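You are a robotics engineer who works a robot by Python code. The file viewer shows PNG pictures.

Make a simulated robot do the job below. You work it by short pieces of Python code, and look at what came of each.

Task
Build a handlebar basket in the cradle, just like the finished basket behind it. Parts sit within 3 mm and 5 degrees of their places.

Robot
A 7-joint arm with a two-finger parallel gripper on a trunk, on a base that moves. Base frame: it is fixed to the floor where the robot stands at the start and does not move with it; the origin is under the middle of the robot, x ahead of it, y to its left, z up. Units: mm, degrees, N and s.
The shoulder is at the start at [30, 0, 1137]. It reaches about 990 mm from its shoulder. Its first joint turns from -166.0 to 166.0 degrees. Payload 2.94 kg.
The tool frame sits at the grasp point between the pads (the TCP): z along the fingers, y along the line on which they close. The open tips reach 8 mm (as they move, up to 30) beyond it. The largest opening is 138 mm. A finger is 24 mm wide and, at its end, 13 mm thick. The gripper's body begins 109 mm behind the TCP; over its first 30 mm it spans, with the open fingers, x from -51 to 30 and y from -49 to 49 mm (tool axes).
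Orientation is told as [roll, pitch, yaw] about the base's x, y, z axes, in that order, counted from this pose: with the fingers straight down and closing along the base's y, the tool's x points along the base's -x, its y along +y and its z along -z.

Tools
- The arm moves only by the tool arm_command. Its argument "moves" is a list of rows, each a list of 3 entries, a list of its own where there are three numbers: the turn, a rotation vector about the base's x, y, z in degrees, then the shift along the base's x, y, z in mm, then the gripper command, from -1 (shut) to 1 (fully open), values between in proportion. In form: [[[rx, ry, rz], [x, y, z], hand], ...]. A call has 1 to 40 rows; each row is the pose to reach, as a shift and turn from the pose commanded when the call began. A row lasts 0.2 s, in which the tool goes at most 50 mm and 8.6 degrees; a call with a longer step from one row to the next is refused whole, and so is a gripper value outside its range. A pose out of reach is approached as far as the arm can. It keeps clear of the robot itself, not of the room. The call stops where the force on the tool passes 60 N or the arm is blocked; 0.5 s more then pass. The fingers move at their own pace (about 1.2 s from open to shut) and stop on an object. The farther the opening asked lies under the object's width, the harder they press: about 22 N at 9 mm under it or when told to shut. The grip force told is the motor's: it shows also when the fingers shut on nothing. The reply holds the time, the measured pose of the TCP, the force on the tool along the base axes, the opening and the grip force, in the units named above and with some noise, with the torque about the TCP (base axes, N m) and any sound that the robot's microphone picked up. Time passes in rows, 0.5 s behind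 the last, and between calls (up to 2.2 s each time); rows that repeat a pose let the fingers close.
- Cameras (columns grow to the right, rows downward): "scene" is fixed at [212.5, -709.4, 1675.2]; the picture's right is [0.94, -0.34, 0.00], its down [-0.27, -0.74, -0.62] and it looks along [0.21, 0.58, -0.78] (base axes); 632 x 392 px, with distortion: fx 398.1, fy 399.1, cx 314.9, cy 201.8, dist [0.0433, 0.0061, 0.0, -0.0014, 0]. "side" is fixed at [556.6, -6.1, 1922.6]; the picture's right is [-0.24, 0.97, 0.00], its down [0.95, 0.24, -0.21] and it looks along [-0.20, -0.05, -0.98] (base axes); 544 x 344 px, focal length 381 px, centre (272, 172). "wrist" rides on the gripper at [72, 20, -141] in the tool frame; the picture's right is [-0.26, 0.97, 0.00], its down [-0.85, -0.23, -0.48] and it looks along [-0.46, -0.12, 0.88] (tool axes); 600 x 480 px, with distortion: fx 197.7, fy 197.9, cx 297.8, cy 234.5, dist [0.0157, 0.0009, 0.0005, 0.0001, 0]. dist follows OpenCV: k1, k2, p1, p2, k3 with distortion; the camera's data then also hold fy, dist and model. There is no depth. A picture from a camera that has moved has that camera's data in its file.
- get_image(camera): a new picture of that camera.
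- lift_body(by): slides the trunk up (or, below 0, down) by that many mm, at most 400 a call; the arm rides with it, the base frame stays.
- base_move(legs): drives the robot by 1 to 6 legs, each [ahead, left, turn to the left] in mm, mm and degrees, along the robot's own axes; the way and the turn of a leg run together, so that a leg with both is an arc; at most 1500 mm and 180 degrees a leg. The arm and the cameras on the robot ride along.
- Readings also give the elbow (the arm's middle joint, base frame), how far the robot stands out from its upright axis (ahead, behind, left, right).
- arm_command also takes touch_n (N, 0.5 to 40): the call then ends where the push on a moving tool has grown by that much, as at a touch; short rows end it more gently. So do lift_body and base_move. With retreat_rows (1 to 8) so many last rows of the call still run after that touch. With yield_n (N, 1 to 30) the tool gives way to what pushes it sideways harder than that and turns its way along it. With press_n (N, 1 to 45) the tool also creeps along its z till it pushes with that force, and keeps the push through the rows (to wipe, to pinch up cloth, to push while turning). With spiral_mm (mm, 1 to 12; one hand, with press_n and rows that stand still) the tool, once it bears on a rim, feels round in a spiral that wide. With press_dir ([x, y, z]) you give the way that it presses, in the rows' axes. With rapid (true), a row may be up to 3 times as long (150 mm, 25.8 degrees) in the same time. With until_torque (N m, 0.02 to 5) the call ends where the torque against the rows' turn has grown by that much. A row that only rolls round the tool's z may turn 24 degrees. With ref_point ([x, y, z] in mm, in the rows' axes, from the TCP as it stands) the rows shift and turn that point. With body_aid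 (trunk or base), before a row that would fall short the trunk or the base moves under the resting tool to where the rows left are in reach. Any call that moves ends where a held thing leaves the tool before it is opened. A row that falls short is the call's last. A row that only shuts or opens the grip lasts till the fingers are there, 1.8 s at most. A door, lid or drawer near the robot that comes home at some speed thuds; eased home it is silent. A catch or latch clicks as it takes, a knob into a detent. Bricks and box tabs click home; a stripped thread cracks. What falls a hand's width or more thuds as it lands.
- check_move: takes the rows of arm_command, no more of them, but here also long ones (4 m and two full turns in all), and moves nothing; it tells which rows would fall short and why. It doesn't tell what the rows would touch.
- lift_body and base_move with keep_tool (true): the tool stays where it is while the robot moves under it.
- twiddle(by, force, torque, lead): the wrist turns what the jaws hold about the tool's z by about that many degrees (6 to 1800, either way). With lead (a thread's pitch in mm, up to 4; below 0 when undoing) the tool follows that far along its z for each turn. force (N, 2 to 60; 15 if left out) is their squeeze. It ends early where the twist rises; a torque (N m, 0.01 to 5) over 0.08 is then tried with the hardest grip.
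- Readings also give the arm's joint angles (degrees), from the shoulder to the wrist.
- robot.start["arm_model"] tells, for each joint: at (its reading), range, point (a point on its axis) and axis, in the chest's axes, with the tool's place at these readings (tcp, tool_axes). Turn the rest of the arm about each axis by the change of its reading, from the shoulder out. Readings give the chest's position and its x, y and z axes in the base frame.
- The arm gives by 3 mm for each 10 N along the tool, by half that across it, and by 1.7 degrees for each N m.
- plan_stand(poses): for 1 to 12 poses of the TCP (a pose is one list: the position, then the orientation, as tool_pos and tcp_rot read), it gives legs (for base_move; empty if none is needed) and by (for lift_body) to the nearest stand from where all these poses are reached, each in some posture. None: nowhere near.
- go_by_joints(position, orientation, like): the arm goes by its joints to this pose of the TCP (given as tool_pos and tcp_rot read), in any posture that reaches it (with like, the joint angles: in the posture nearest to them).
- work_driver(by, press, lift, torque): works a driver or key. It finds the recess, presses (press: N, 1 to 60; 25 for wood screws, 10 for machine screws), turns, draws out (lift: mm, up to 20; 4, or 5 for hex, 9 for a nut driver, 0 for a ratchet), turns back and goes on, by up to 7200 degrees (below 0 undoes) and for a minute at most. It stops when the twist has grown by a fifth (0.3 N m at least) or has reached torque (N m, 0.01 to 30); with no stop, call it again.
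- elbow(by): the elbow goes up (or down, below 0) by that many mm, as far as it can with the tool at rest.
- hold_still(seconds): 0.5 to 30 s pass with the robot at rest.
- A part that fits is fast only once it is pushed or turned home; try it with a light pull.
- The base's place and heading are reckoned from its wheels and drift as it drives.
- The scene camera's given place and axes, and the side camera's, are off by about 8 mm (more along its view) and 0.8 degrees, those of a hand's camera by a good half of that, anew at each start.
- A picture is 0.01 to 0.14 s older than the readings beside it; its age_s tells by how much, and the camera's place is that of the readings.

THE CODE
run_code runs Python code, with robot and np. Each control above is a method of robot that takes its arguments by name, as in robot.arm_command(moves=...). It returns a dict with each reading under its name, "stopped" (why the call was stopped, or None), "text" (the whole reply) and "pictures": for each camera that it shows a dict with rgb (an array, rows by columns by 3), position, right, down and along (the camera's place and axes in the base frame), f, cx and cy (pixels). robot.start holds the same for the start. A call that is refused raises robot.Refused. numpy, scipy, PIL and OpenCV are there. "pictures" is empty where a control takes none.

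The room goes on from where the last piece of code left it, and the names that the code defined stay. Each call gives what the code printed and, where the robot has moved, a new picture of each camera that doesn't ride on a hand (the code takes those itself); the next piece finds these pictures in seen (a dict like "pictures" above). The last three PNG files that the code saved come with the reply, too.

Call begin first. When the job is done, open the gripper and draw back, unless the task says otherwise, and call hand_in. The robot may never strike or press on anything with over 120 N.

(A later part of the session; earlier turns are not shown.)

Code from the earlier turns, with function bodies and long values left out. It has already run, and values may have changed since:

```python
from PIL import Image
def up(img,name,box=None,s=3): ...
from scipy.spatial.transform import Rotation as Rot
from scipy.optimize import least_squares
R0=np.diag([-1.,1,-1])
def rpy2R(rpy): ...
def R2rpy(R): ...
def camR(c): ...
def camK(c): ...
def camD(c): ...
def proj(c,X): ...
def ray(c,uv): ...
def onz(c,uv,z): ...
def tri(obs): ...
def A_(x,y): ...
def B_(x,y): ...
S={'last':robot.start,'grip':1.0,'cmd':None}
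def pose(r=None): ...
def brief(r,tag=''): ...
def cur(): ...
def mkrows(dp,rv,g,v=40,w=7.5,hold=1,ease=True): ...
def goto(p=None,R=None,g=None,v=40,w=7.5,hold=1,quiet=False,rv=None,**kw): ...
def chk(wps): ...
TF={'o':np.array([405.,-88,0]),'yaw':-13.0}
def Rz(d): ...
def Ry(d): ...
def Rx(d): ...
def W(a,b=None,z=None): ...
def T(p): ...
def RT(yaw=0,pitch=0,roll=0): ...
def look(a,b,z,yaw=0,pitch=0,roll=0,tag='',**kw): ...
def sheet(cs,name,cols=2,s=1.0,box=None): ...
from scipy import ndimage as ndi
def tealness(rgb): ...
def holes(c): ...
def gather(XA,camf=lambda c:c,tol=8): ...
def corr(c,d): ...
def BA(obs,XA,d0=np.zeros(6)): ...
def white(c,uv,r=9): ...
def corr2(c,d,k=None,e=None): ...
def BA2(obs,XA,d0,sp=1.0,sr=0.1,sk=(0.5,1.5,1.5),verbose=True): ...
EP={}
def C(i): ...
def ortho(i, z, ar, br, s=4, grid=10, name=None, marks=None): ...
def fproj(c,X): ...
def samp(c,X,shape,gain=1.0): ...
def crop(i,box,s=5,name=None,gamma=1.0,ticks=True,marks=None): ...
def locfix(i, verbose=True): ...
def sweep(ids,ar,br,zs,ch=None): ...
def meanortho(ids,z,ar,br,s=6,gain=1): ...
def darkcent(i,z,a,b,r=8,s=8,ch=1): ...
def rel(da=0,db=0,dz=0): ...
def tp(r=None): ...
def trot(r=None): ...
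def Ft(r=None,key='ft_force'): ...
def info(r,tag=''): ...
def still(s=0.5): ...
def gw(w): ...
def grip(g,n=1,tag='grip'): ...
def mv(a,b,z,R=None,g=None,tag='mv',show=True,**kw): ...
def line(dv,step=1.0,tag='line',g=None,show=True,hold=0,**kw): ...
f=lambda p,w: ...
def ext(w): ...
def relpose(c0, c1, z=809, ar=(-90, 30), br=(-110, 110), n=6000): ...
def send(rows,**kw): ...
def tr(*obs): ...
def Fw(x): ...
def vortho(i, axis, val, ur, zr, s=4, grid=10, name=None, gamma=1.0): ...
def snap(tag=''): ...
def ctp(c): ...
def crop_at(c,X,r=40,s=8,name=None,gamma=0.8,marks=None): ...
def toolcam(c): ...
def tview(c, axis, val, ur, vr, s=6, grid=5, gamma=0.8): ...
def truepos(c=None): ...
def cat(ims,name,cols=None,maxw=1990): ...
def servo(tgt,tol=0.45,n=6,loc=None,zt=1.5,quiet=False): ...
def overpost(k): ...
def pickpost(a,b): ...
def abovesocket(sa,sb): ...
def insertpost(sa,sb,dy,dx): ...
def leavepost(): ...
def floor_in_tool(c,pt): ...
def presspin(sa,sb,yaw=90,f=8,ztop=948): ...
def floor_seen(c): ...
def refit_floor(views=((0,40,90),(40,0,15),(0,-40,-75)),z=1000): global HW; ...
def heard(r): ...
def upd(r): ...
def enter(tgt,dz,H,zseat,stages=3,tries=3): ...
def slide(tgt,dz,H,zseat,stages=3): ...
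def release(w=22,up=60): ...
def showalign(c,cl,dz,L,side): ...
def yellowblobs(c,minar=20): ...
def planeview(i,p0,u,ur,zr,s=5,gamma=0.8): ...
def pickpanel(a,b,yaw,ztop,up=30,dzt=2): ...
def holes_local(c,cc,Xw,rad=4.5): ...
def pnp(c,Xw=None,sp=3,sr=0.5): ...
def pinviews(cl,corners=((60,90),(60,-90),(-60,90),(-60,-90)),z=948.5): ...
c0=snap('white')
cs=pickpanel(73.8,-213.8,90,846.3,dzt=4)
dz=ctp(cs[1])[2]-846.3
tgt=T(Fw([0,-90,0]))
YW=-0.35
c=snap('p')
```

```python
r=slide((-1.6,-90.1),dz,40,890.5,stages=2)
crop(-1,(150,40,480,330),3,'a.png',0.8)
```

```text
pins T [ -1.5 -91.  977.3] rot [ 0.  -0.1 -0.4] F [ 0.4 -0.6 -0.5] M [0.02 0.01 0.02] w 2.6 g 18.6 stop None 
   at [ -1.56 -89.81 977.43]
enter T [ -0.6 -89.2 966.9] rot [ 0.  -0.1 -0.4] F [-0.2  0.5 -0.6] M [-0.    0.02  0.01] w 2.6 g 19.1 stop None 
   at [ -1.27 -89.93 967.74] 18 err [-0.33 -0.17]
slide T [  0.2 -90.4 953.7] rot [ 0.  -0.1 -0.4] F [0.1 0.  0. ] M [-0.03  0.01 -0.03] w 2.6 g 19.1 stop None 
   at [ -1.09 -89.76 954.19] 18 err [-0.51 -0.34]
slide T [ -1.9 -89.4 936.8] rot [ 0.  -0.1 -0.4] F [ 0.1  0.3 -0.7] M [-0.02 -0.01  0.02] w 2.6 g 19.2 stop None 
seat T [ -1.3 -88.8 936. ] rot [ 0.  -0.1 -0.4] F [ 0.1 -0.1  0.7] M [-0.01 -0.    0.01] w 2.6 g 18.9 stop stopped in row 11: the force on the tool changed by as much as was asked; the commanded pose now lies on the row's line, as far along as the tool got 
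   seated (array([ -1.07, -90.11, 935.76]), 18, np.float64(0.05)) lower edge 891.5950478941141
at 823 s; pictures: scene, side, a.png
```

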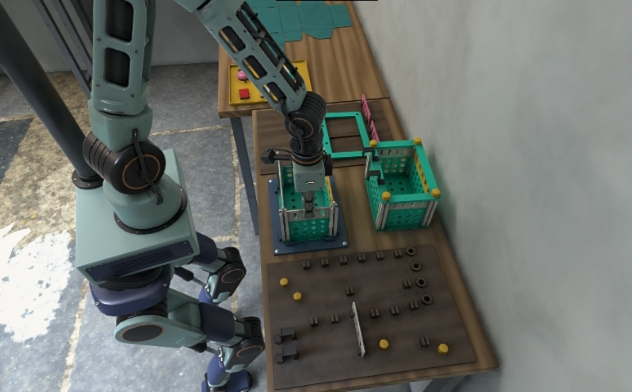

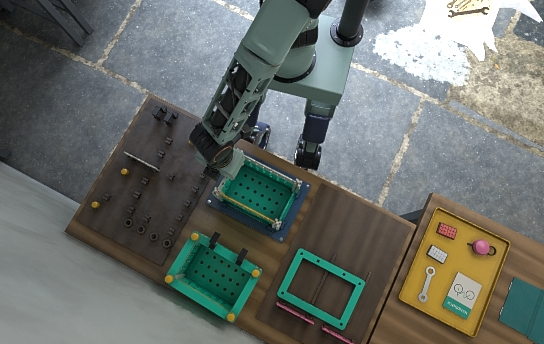

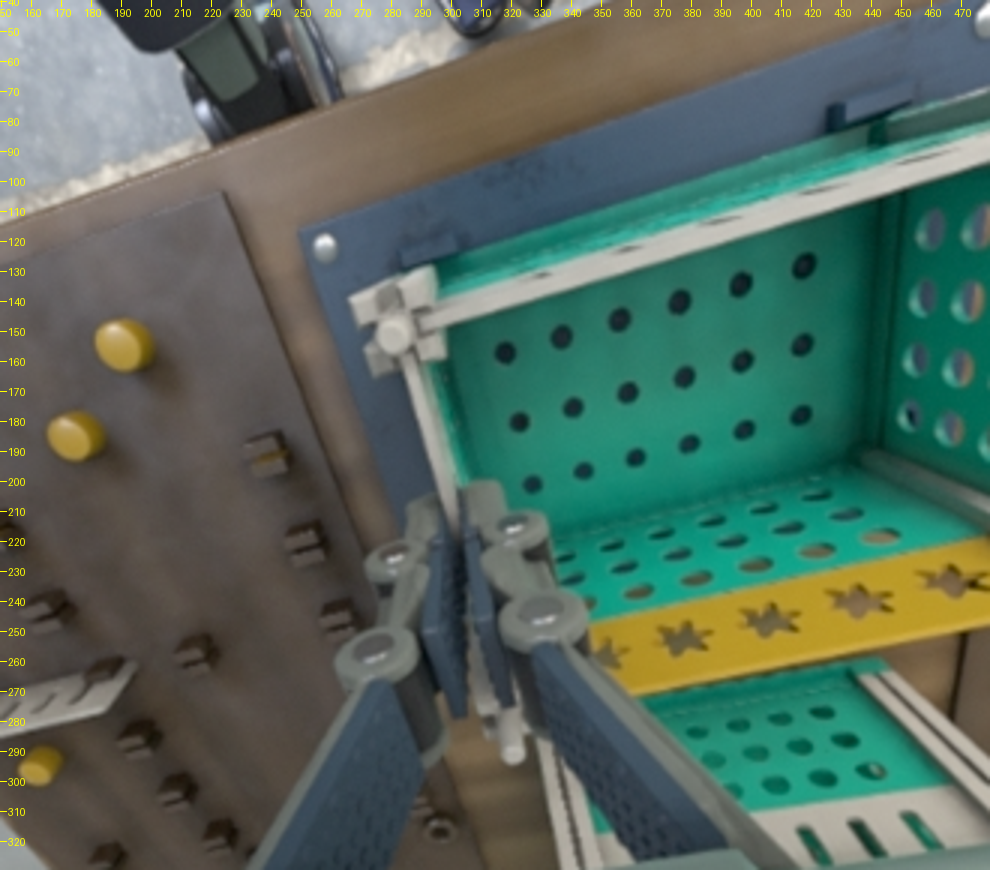

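```python
release(18,50)
mv(40,-200,1030,RT(0),show=False); mv(73.8,-348.6,1000,RT(90),show=False); mv(73.8,-348.6,900,RT(90),v=20)
c0=snap('white'); ortho(c0['id'],846.3,(60,90),(-415,-280),10,5,name='b.png')
cs=pickpanel(73.8,-348.6,90,846.3,dzt=4)
dz=ctp(cs[1])[2]-846.3; print(dz)
tgt=T(Fw([0,90,0])); YW=-0.35
mv(73.8,-348.6,1015,RT(90),v=25,show=False); mv(30,-180,1015,RT(YW),v=25,w=6,show=False); mv(tgt[0],tgt[1],1015,RT(YW),v=25,show=False); mv(tgt[0],tgt[1],953+40+dz,RT(YW),v=8)
c=snap('p'); print(tgt,floor_seen(c)); print(truepos(c),EP[c['id']])
showalign(c,cs[2],dz,110,'l')
```

```text
grip T [ -1.3 -88.9 936. ] rot [ 0.  -0.1 -0.4] F [ 0.  -0.  -0.1] M [-0.01  0.02  0.  ] w 17.9 g 0.1 stop None 
mv T [  74.  -347.4  898.8] rot [-0.1  0.  90.1] F [-0.1 -0.2  0.2] M [-0.04  0.01 -0.01] w 17.9 g 0.1 stop None 
mv T [  72.1 -349.   849.8] rot [-0.2  0.  90.1] F [-0.3 -1.2  0. ] M [0.01 0.02 0.01] w 17.9 g 0.0 stop None 
grip T [  72.2 -349.1  849.7] rot [-0.2  0.  90.1] F [-0.1 -0.3 -0. ] M [-0.01 -0.    0.03] w 10.0 g 0.0 stop None 
grip T [  74.8 -348.   849.4] rot [-0.2  0.  90.2] F [ 0.7 -0.2  0. ] M [ 0.03 -0.09  0.05] w 3.0 g 19.5 stop None 
grip at [  73.66 -348.28  849.86]
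line T [  74.6 -349.1  879.1] rot [-0.2  0.  90.1] F [ 0.1 -0.2  0. ] M [ 0.   -0.01 -0.02] w 3.0 g 19.0 stop None 
3.555645426358069
mv T [ -0.5  89.6 996.6] rot [ 0.2  0.1 -0.2] F [ 0.2  0.3 -0.5] M [0.01 0.01 0.  ] w 3.0 g 18.3 stop None 
[  0.21  89.45 812.  ] [  0.26   0.27 811.83  -0.41  15.  ]
(array([ -0.86,  88.66, 996.4 ]), 15, np.float64(0.04)) [-1.05 -1.13  1.12  0.03 -0.06  0.09]
at 852 s; pictures: scene, side, b.png, a.png
```

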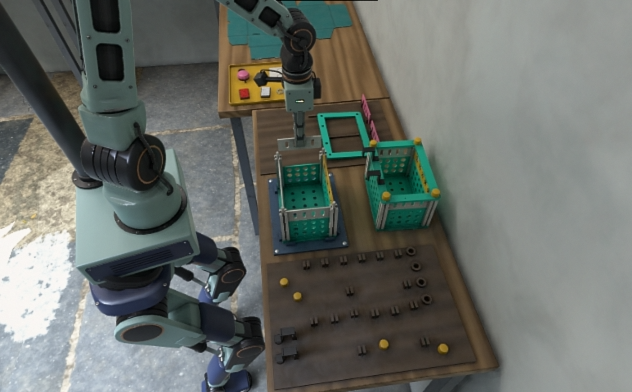

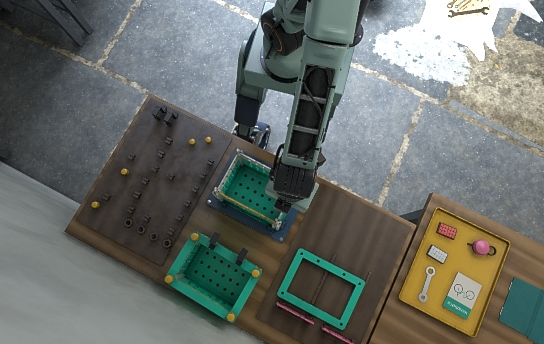

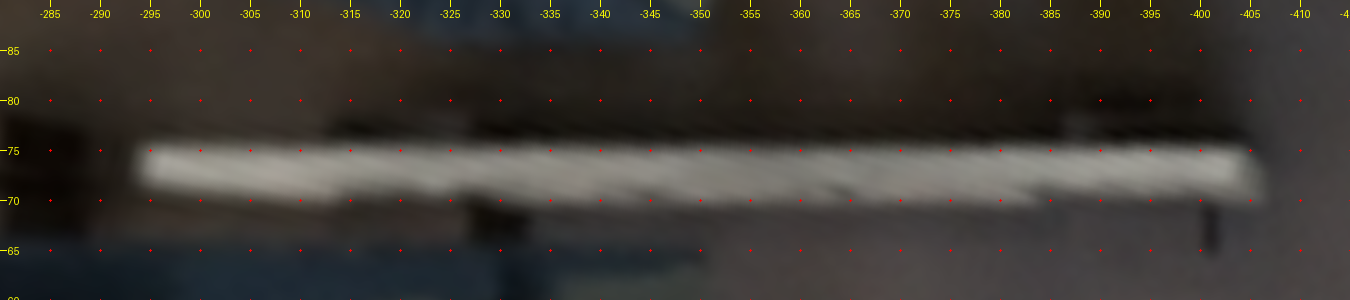

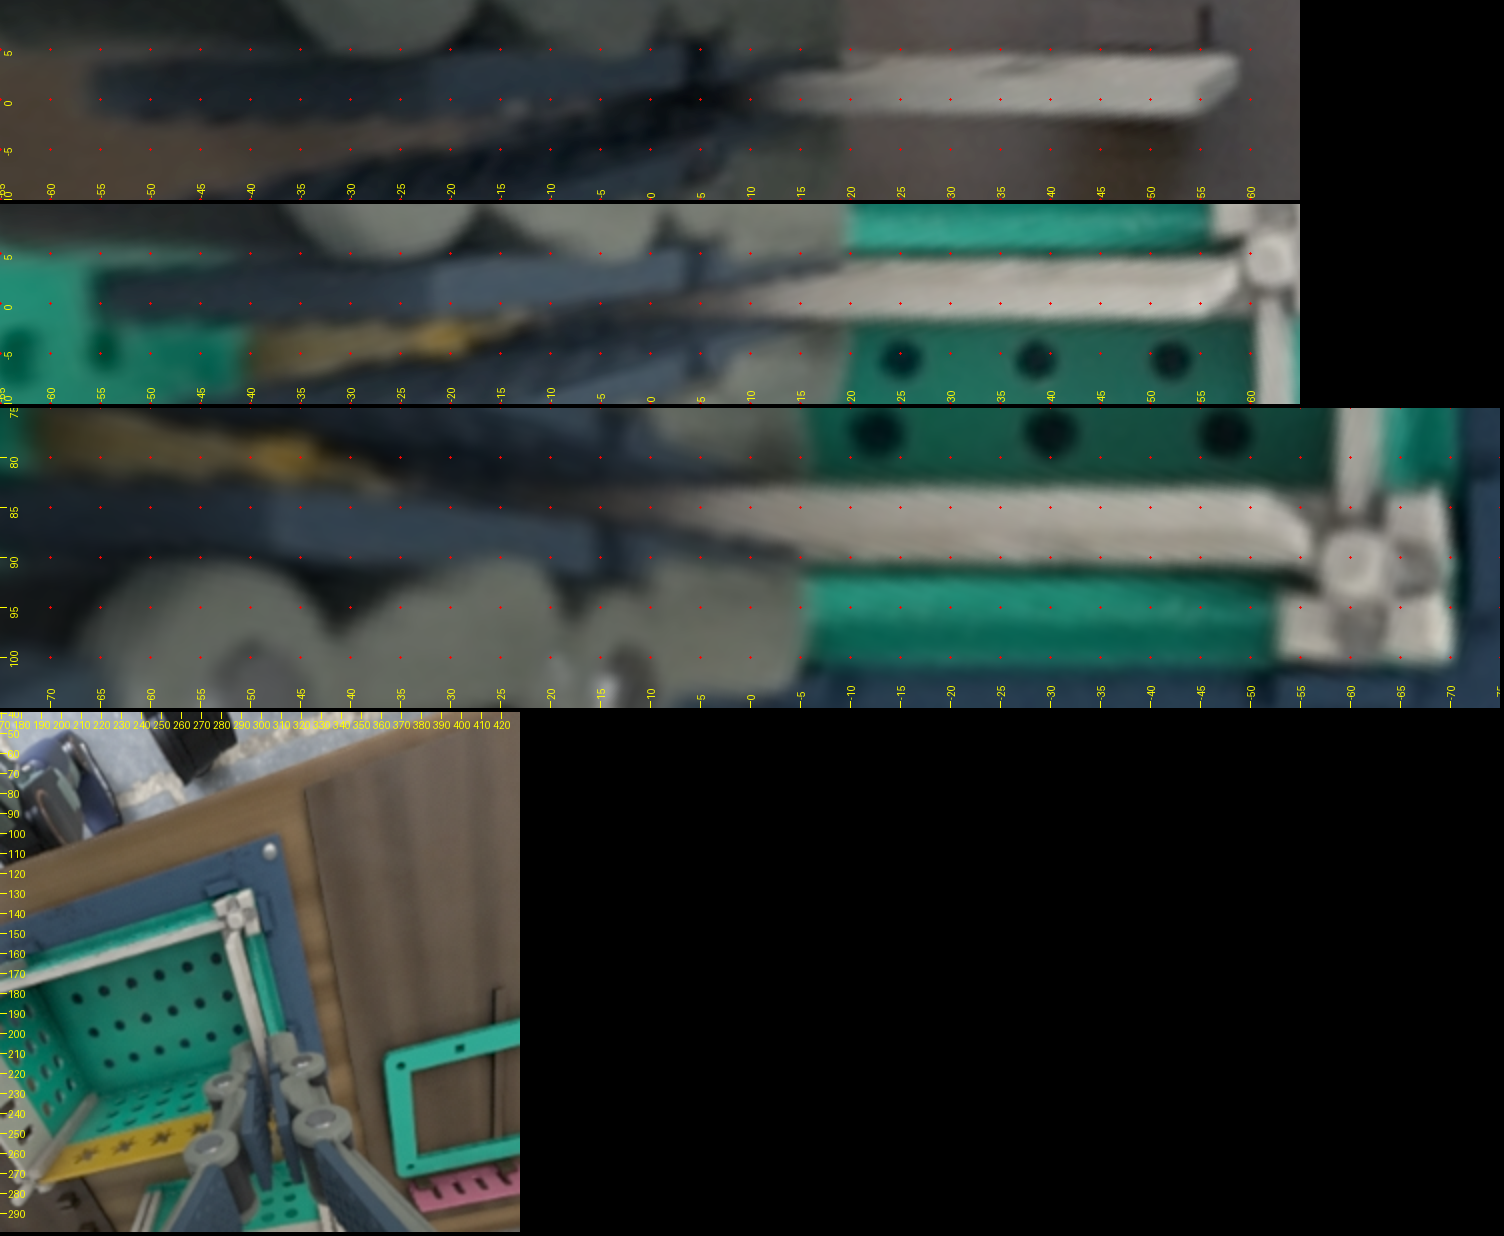

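```python
r=slide((0.1,89.8),dz,40,890.5,stages=2)
crop(-1,(100,40,430,330),3,'a.png',0.8)
if abs(truepos()[0][2]-dz-40-891)<2:
    release(18,50); grip(1.0)
    cs=refit_floor(z=1000)
    cat([ortho(k['id'],931,(-80,80),(-110,110),4) for k in cs],'a.png',2)
    cat(pinviews(cs),'b.png',6)
```

```text
pins T [  0.9  92.4 978.7] rot [ 0.2  0.1 -0.2] F [0.4 0.1 0.1] M [ 0.   -0.01  0.01] w 3.0 g 19.2 stop None 
   at [ -0.4   89.89 977.43]
enter T [  0.1  90.  973.3] rot [ 0.2  0.1 -0.2] F [-0.1  0.2  0. ] M [-0.01 -0.   -0.04] w 3.0 g 18.7 stop stopped in row 9: the force on the tool changed by as much as was asked; the commanded pose now lies on the row's line, as far along as the tool got 
   blocked at (array([ -0.67,  89.88, 974.19]), 17, np.float64(0.05))
   at [ -0.24  89.86 976.68]
   SOUND (865.6, ['heard: snap'], array([ -0.,  90., 973.]))
enter T [ -0.   90.1 973.4] rot [ 0.2  0.2 -0.2] F [0.2 0.1 0. ] M [0.02 0.07 0.01] w 3.0 g 18.8 stop stopped in row 8: the force on the tool changed by as much as was asked; the commanded pose now lies on the row's line, as far along as the tool got heard: snap
   blocked at (array([ -0.29,  89.73, 974.  ]), 17, np.float64(0.05))
   at [ -0.02  89.69 976.27]
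enter T [  1.4  91.8 973.6] rot [ 0.2  0.1 -0.2] F [-0.2 -0.4  0.2] M [0.   0.03 0.02] w 3.0 g 19.0 stop stopped in row 9: the force on the tool changed by as much as was asked; the commanded pose now lies on the row's line, as far along as the tool got 
   blocked at (array([ -0.51,  89.27, 974.22]), 17, np.float64(0.04))
at 872 s; pictures: scene, side, a.png
```

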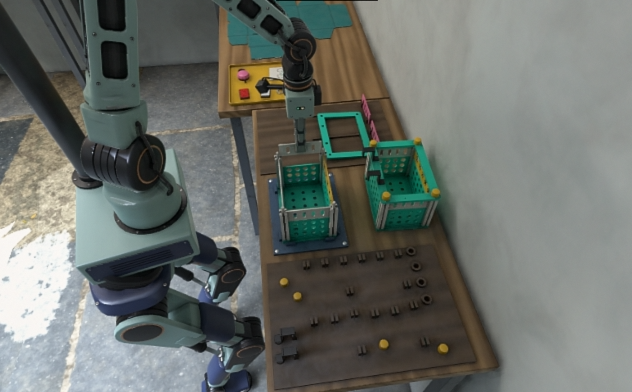

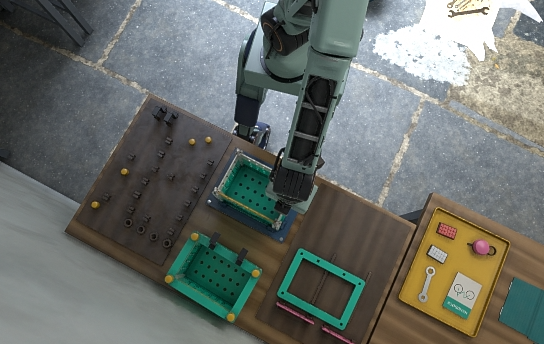

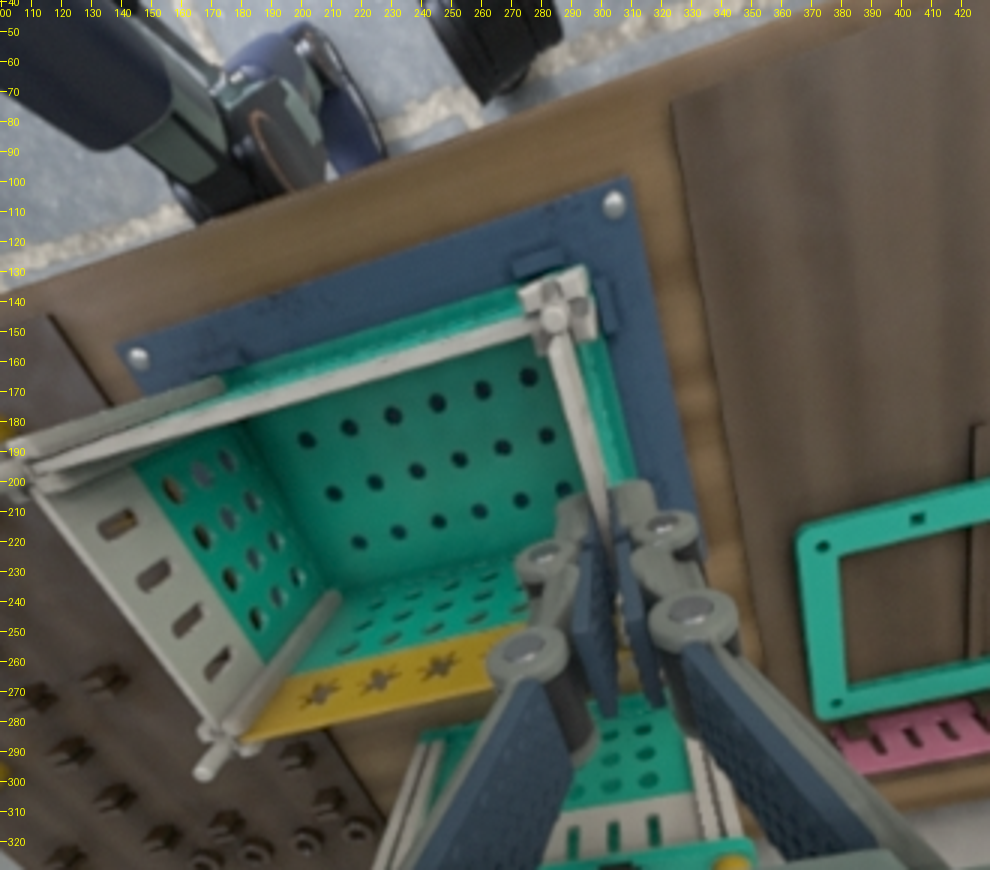

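```python
r=enter((0.9,89.6),dz,40,890.5,stages=2)
crop(-1,(100,40,430,330),3,'a.png',0.8)
if abs(truepos()[0][2]-dz-40-891)<2:
    release(18,50); grip(1.0)
    cs=refit_floor(z=1000)
    cat([ortho(k['id'],931,(-80,80),(-110,110),4) for k in cs],'a.png',2)
    cat(pinviews(cs),'b.png',6)
```

```text
at [  1.2   89.56 976.28]
enter T [  1.6  89.8 968.2] rot [ 0.2  0.1 -0.2] F [-0.2 -0.4 -1.1] M [-0.01  0.02  0.02] w 3.0 g 18.9 stop None 
   at [  0.77  88.87 969.22] 17 err [0.13 0.73]
   SOUND (878.7, ['heard: pop'], array([  2.,  91., 952.]))
slide T [  1.7  90.6 951.8] rot [ 0.2  0.1 -0.2] F [-0.2  0.4 -0.5] M [ 0.    0.03 -0.02] w 3.0 g 18.8 stop None heard: pop
   at [  1.1   90.56 952.82] 17 err [-0.2  -0.96]
slide T [  1.   91.1 937.5] rot [ 0.2  0.1 -0.2] F [-0.3 -0.2 -0.9] M [-0.04 -0.04 -0.01] w 3.0 g 18.8 stop None 
seat T [  2.3  91.1 933.1] rot [ 0.2  0.  -0.2] F [ 1.2 -0.7  1.2] M [ 0.01 -0.04  0.01] w 3.0 g 18.9 stop stopped in row 15: the force on the tool changed by as much as was asked; the commanded pose now lies on the row's line, as far along as the tool got 
   seated (array([  0.94,  89.88, 933.87]), 16, np.float64(0.04)) lower edge 890.3126743980323
grip T [  2.2  91.1 933.1] rot [ 0.2  0.  -0.2] F [-0.1  0.2  0.1] M [0.01 0.   0.  ] w 18.0 g 0.0 stop None 
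grip T [  -0.    90.7 1030.4] rot [ 0.   0.  -0.3] F [ 0.2 -0.1 -0.1] M [ 0.   -0.02 -0.02] w 138.0 g 0.0 stop None 
[[ -0.6    0.32 811.38  -0.45  18.  ]
 [ -0.4    1.18 810.76  -0.44  18.  ]
 [  0.55  -0.52 811.31  -0.37  18.  ]]
{'p': array([ -0.15,   0.33, 812.  ]), 'yaw': np.float64(-0.4180140300600622)}
at 899 s; pictures: scene, side, a.png, b.png
```

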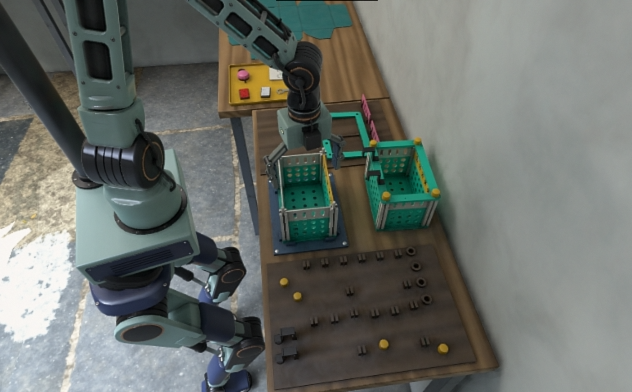

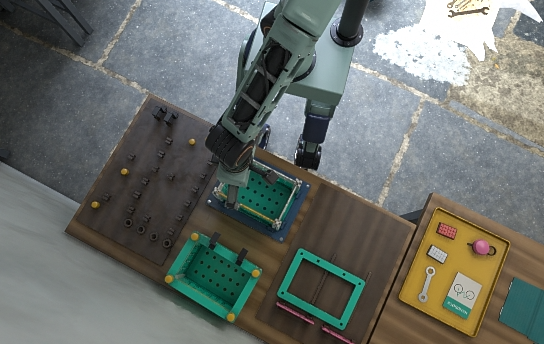

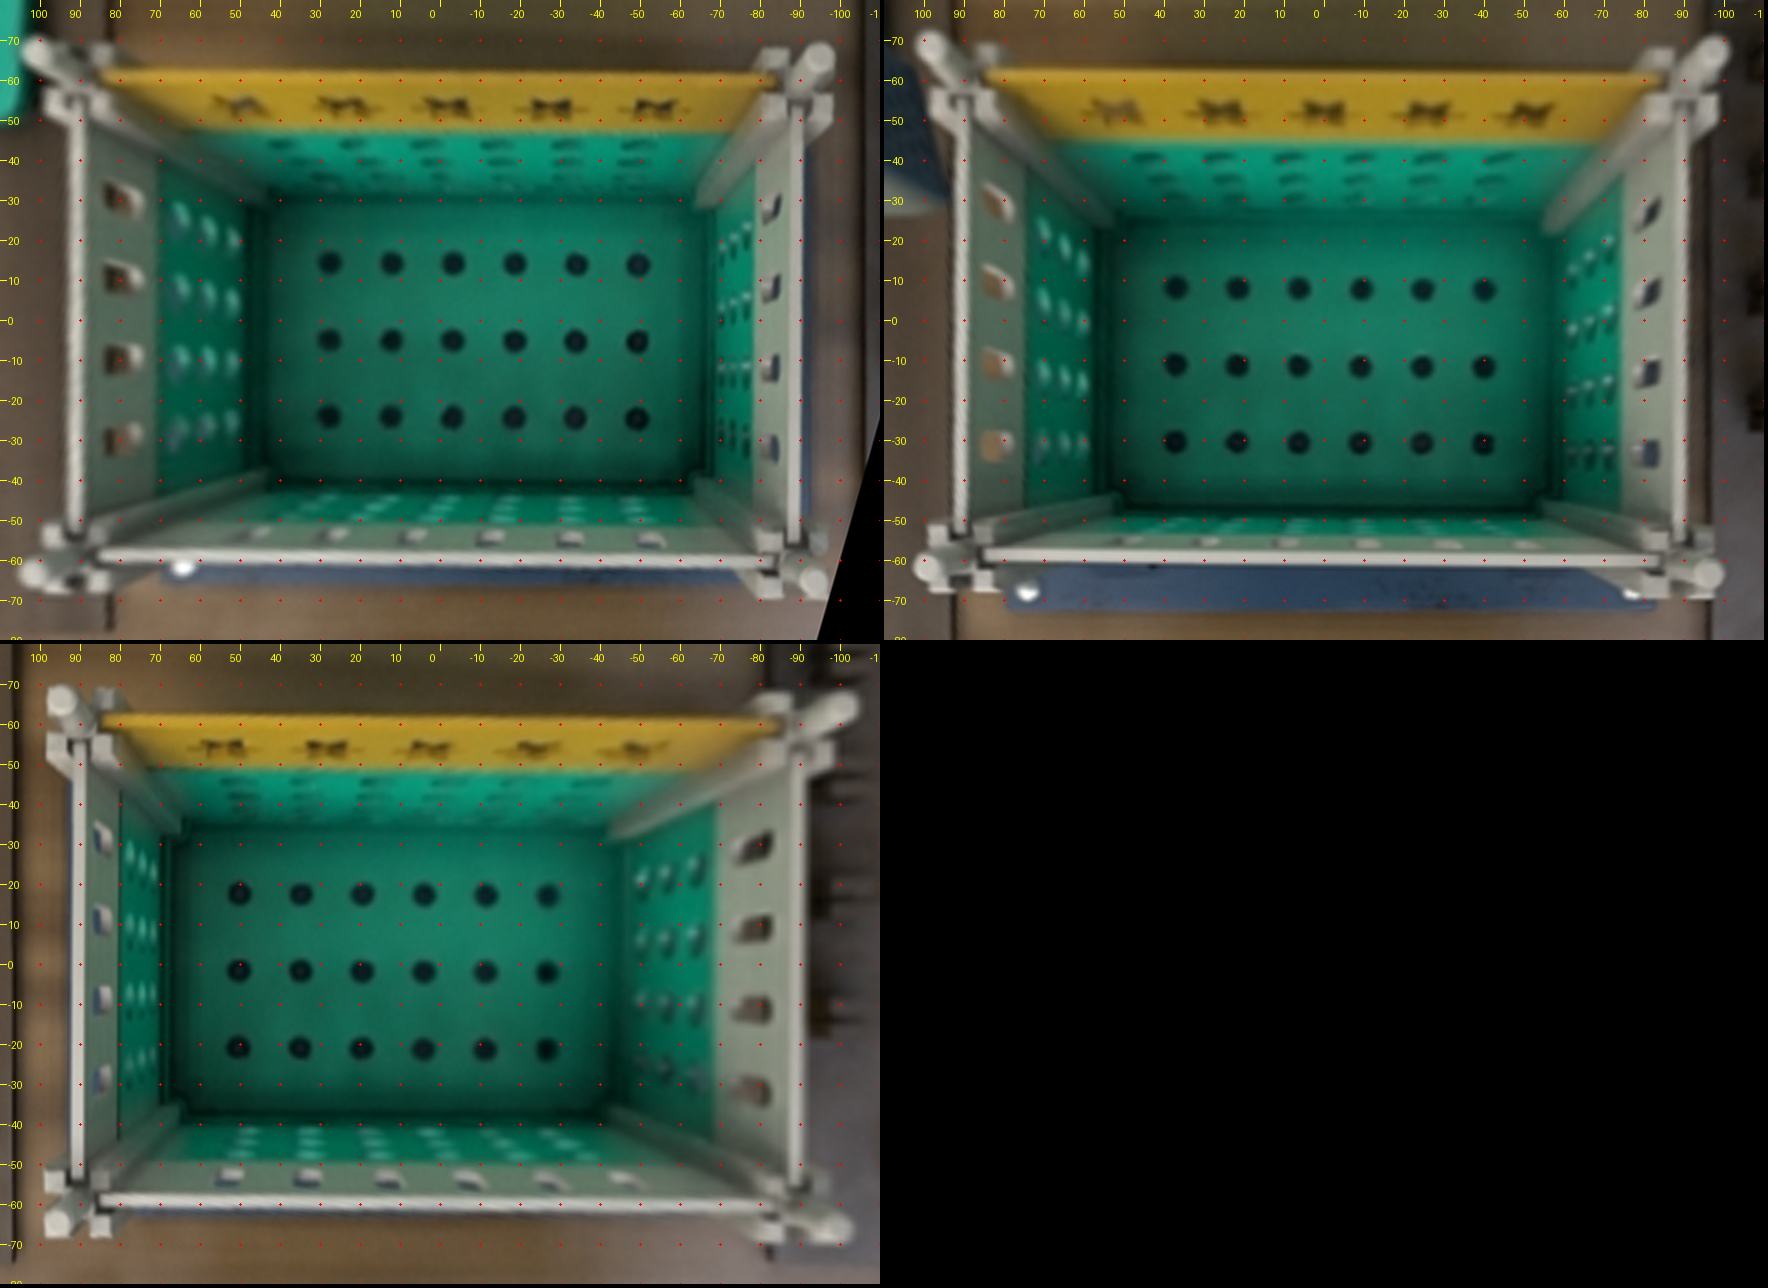

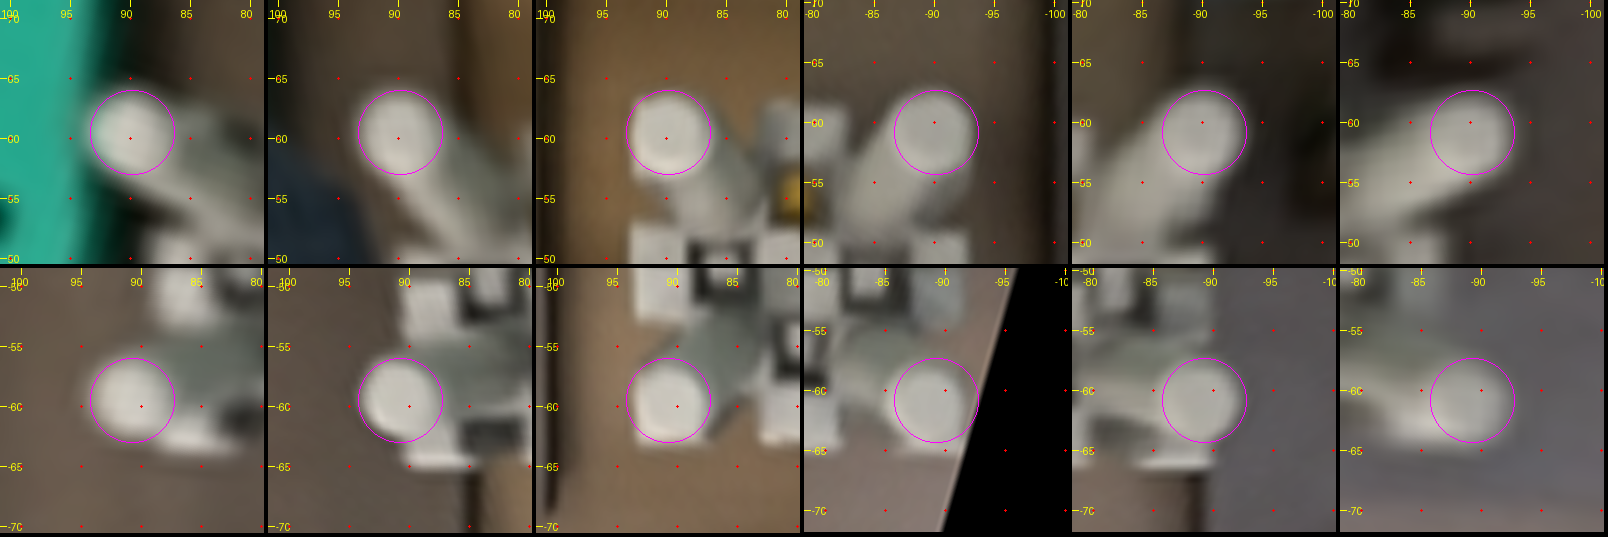

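```python
mv(0,-40,1030,RT(-75),show=False); mv(60,200,1030,RT(0),show=False)
print(S['last']['joint angles'],S['last']['elbow'])
rc=[]
rc.append(look(170,310,900,15)); rc.append(look(130,330,880,90)); rc.append(look(130,250,900,-75))
rid=[k['id'] for k in rc]
for nm,ar,br in [('nl',(75,105),(355,385)),('nr',(75,105),(175,205)),('fl',(195,225),(355,385)),('fr',(195,225),(175,205))]:
    print(nm,sweep(rid,ar,br,np.arange(810,830,0.5)))
cat([ortho(i,820,(40,270),(160,410),3.8) for i in rid],'a.png',2)
```

```text
[-56.1, 29.4, -43.9, 98.0, 22.3, 62.1, 17.6] [180.6, 60.0, 1439.9]
299  T [171.4 309.6 900. ] [0.0, 0.0, 2.5] err [ 1.28 -0.69  0.  ] q [-40.5, 60.5, -31.6, 61.1, 29.9, 65.7, 7.7]
300  T [129.56 329.73 881.1 ] [-0.2, 0.0, 77.5] err [-0.49 -0.16  1.1 ] q [-37.9, 56.0, -16.1, 68.4, 15.7, 57.5, -57.4]
301  T [130.66 251.63 899.2 ] [0.3, -0.1, -87.4] err [ 1.    1.44 -0.8 ] q [-53.4, 57.2, -50.4, 83.2, 47.1, 61.8, 80.7]
nl (np.float64(820.0), np.float64(0.9529516601948576))
nr (np.float64(827.5), np.float64(0.6609533056833462))
fl (np.float64(812.5), np.float64(0.9709178814793725))
fr (np.float64(810.0), np.float64(0.953294821399025))
at 915 s; pictures: scene, side, a.png
```

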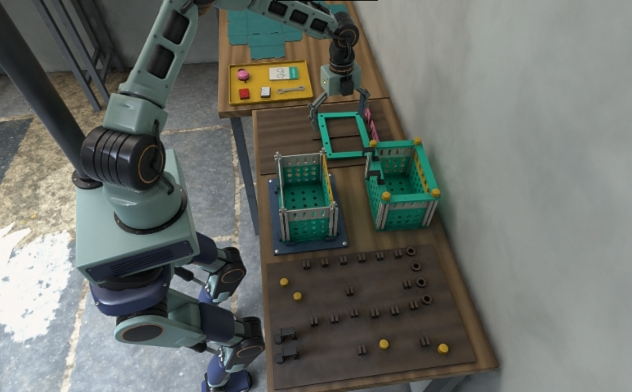

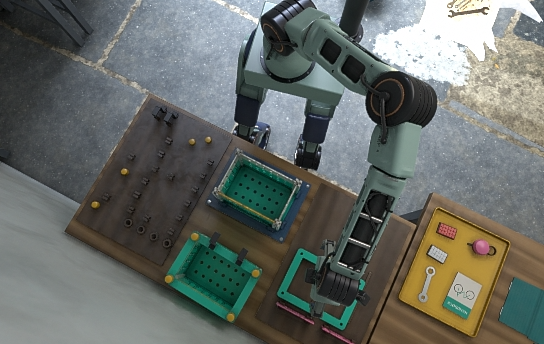

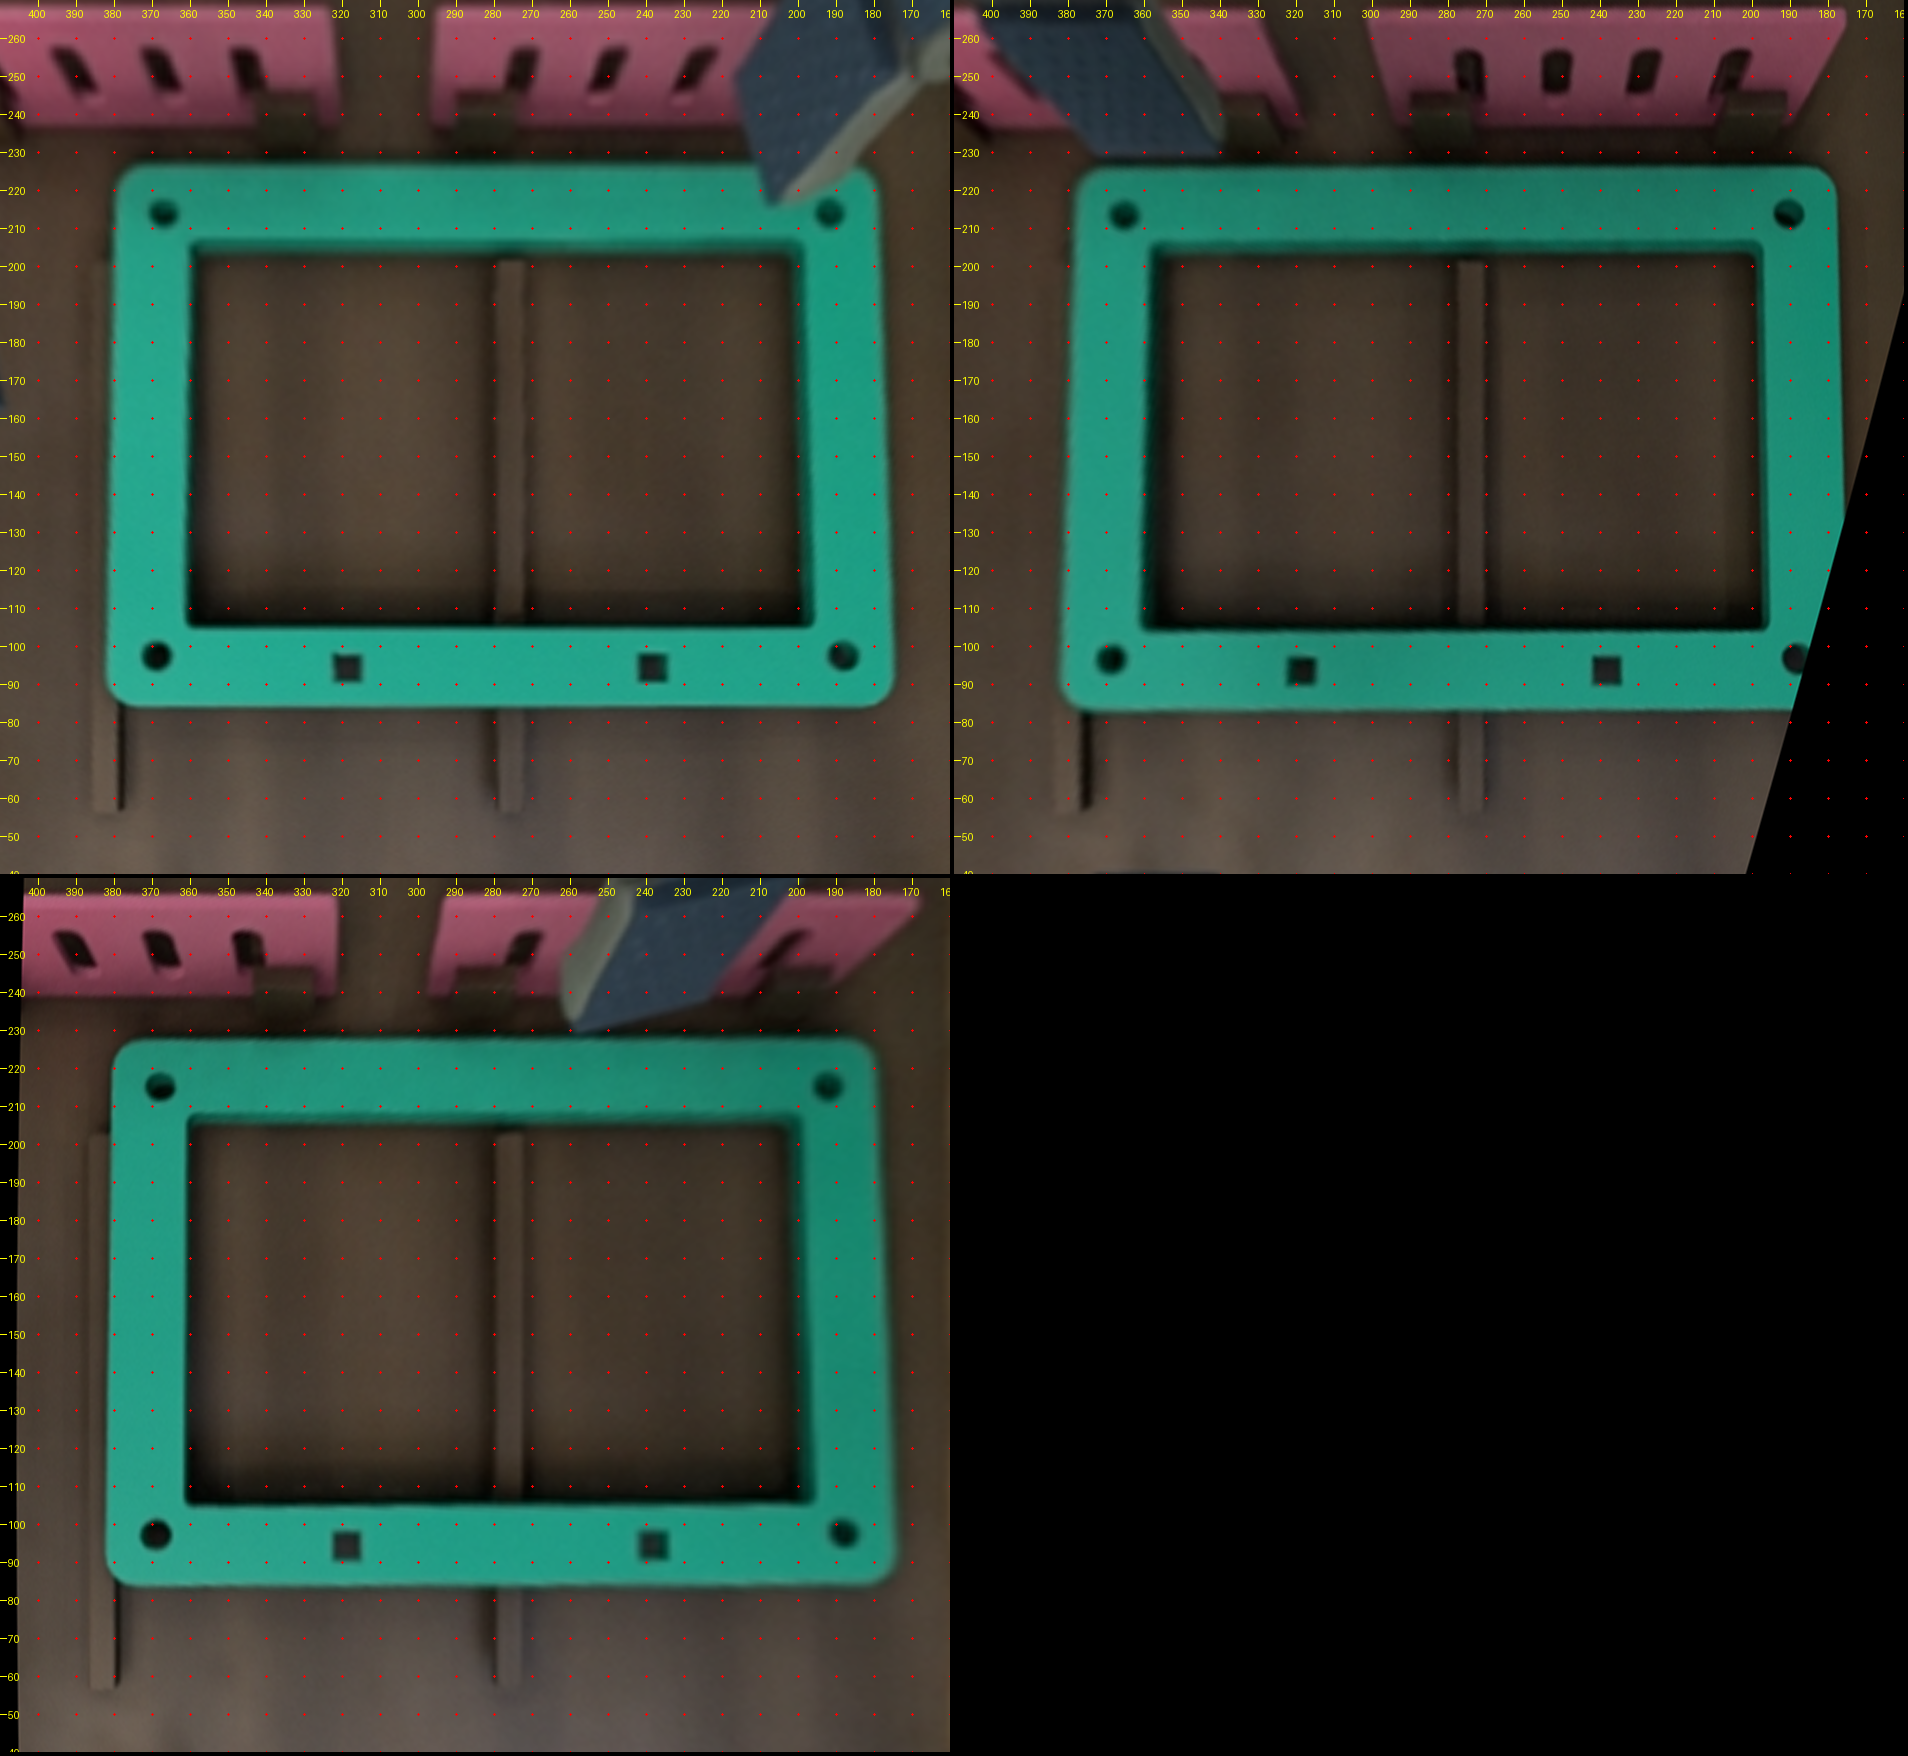

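```python
RH=np.array([[60,90,0],[60,-90,0],[-60,90,0],[-60,-90,0],[-63,40,0],[-63,-40,0.]])
def rimholes(cc,rgb,Rm,pm,show=None):
    # hole centres by rectifying onto the rim's top plane; returns list (j, uv)
    out=[]; s=8; r=8
    for j,h in enumerate(RH):
        g=np.arange(-r,r,1/s)+0.5/s; A,B=np.meshgrid(g,g,indexing='ij')
        X=(np.c_[A.ravel(),B.ravel(),0*A.ravel()]+h)@Rm.T+pm
        uv=fproj(cc,X)
        if uv[:,0].min()<0 or uv[:,0].max()>599 or uv[:,1].min()<0 or uv[:,1].max()>479: continue
        c2=dict(cc); c2['rgb']=rgb; im=samp(c2,X,A.shape).astype(float); t=im[...,1]-im[...,0]
        rr=np.hypot(A,B); ring=t[(rr>6.6)&(rr<7.6)]; hi=np.median(ring)
        if show is not None: show.append(Image.fromarray(im.astype(np.uint8)).resize((192,192)))
        if hi<50 or np.percentile(ring,8)<0.8*hi: continue
        lab,n=ndi.label(t<0.72*hi); l=lab[r*s,r*s]
        if l==0: continue
        m=ndi.binary_fill_holes(lab==l); ar=m.sum()/s/s
        if not 35<ar<80: continue
        ctr=np.array([A[m].mean(),B[m].mean(),0]); out.append((j,fproj(cc,((h+ctr)@Rm.T+pm)[None])[0],ctr[:2],ar))
    return out
def fitrim(cams,Rm,pm,it=3,prior=None,verbose=True):
    for k in range(it):
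        obs=[rimholes(cc,cc['rgb'],Rm,pm) for cc in cams]
        def res(x):
            Rr=Rot.from_rotvec(x[3:],degrees=True).as_matrix()@Rm; o=[]
            for cc,ob in zip(cams,obs):
                for j,uv,_,_ in ob: o.append((fproj(cc,(RH[j]@Rr.T+pm+x[:3])[None])[0]-uv)/0.15)
            return np.r_[np.concatenate(o),x[:3]/5,x[3:]/5]
        s=least_squares(res,np.zeros(6)); Rm=Rot.from_rotvec(s.x[3:],degrees=True).as_matrix()@Rm; pm=pm+s.x[:3]
    if verbose:
        for ob in obs: print([(j,c.round(1).tolist(),round(a)) for j,_,c,a in ob])
    return Rm,pm
Rm0=Rz(TF['yaw'])@Ry(3.2); pm0=W(156.5,278.5,817)
fits=[]
for i in rid:
    Rm,pm=fitrim([C(i)],Rm0,pm0); e=Rot.from_matrix(Rz(-TF['yaw'])@Rm).as_euler('xyz',degrees=True); print(T(pm),e); fits.append(np.r_[T(pm),e])
print(np.mean(fits,0))
```

```text
[(0, [-0.1, 0.1], 37), (2, [0.1, 0.0], 56), (3, [-0.0, -0.0], 55), (4, [-0.0, -0.1], 68), (5, [-0.0, 0.0], 65)]
[157.27 278.74 816.98] [-0.2   3.14  0.  ]
[(0, [-0.1, 0.1], 43), (1, [-0.0, -0.0], 54), (2, [-0.0, 0.1], 50), (4, [0.0, -0.1], 63), (5, [0.0, 0.0], 68)]
[156.54 278.51 816.86] [-0.1   3.02  0.07]
[(0, [-0.0, 0.0], 52), (1, [-0.1, -0.1], 43), (2, [-0.0, -0.0], 60), (3, [0.1, -0.1], 50), (4, [0.0, 0.0], 71), (5, [0.0, 0.1], 63)]
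[157.42 278.94 817.5 ] [-0.01  3.04  0.11]
[157.08 278.73 817.11  -0.1    3.07   0.06]
at 915 s; pictures: none, as the robot has not moved
```

```python
Rrim=Rz(TF['yaw']+0.06)@Ry(3.07); prim=W(157.1,278.7,817.1)
Rg=Rrim@Rz(90)@R0
def rimpt(x): return prim+Rrim@np.array(x,float)
mv(110,280,930,RT(0),g=gw(34),show=False)
info(goto(rimpt([-62.3,16,90]),Rg,quiet=True)); info(goto(rimpt([-62.3,16,42]),Rg,v=12,quiet=True))
c=snap('rim'); Rm,pm=fitrim([C(c)],Rrim,prim); print('TCP in rim frame',(W(ctp(c))-pm)@Rm, Rot.from_matrix(Rm.T@c['R']@R0.T).as_euler('xyz',degrees=True))
r=goto(rimpt([-62.3,16,18.8]),Rg,v=3,quiet=True,touch_n=3); info(r)
c=snap('rim'); Rm,pm=fitrim([C(c)],Rrim,prim); print('TCP in rim frame',(W(ctp(c))-pm)@Rm, Rot.from_matrix(Rm.T@c['R']@R0.T).as_euler('xyz',degrees=True))
crop(c,(50,40,450,340),3,'a.png',0.8)
```

```text
T [ 99.2 295.3 909.5] rot [ 2.9  0.  89.9] F [-0.7 -1.   0.1] M [ 0.01 -0.01  0.03] w 34.0 g 0.1 stop None 
 T [ 97.8 294.4 862.4] rot [ 2.9  0.  89.8] F [-0.6 -0.1  0.3] M [-0.    0.01  0.02] w 34.0 g 0.1 stop None 
[(1, [0.0, 0.0], 51), (2, [0.0, 0.1], 48), (3, [-0.0, -0.0], 58), (4, [-0.0, -0.1], 60), (5, [0.0, 0.0], 67)]
TCP in rim frame [-61.82  15.35  42.19] [-0.07  0.03 89.75]
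 T [ 95.2 295.9 839.4] rot [ 2.9 -0.1 90.5] F [0.2 1.  0.1] M [ 0.   -0.02 -0.03] w 34.0 g 0.1 stop None 
[(0, [-0.1, 0.1], 37), (1, [-0.0, -0.0], 51), (2, [0.1, 0.2], 50), (3, [-0.0, 0.0], 57), (4, [0.0, -0.2], 60), (5, [0.0, 0.0], 67)]
TCP in rim frame [-61.46  15.92  18.84] [-0.23 -0.06 90.23]
at 925 s; pictures: scene, side, a.png
```

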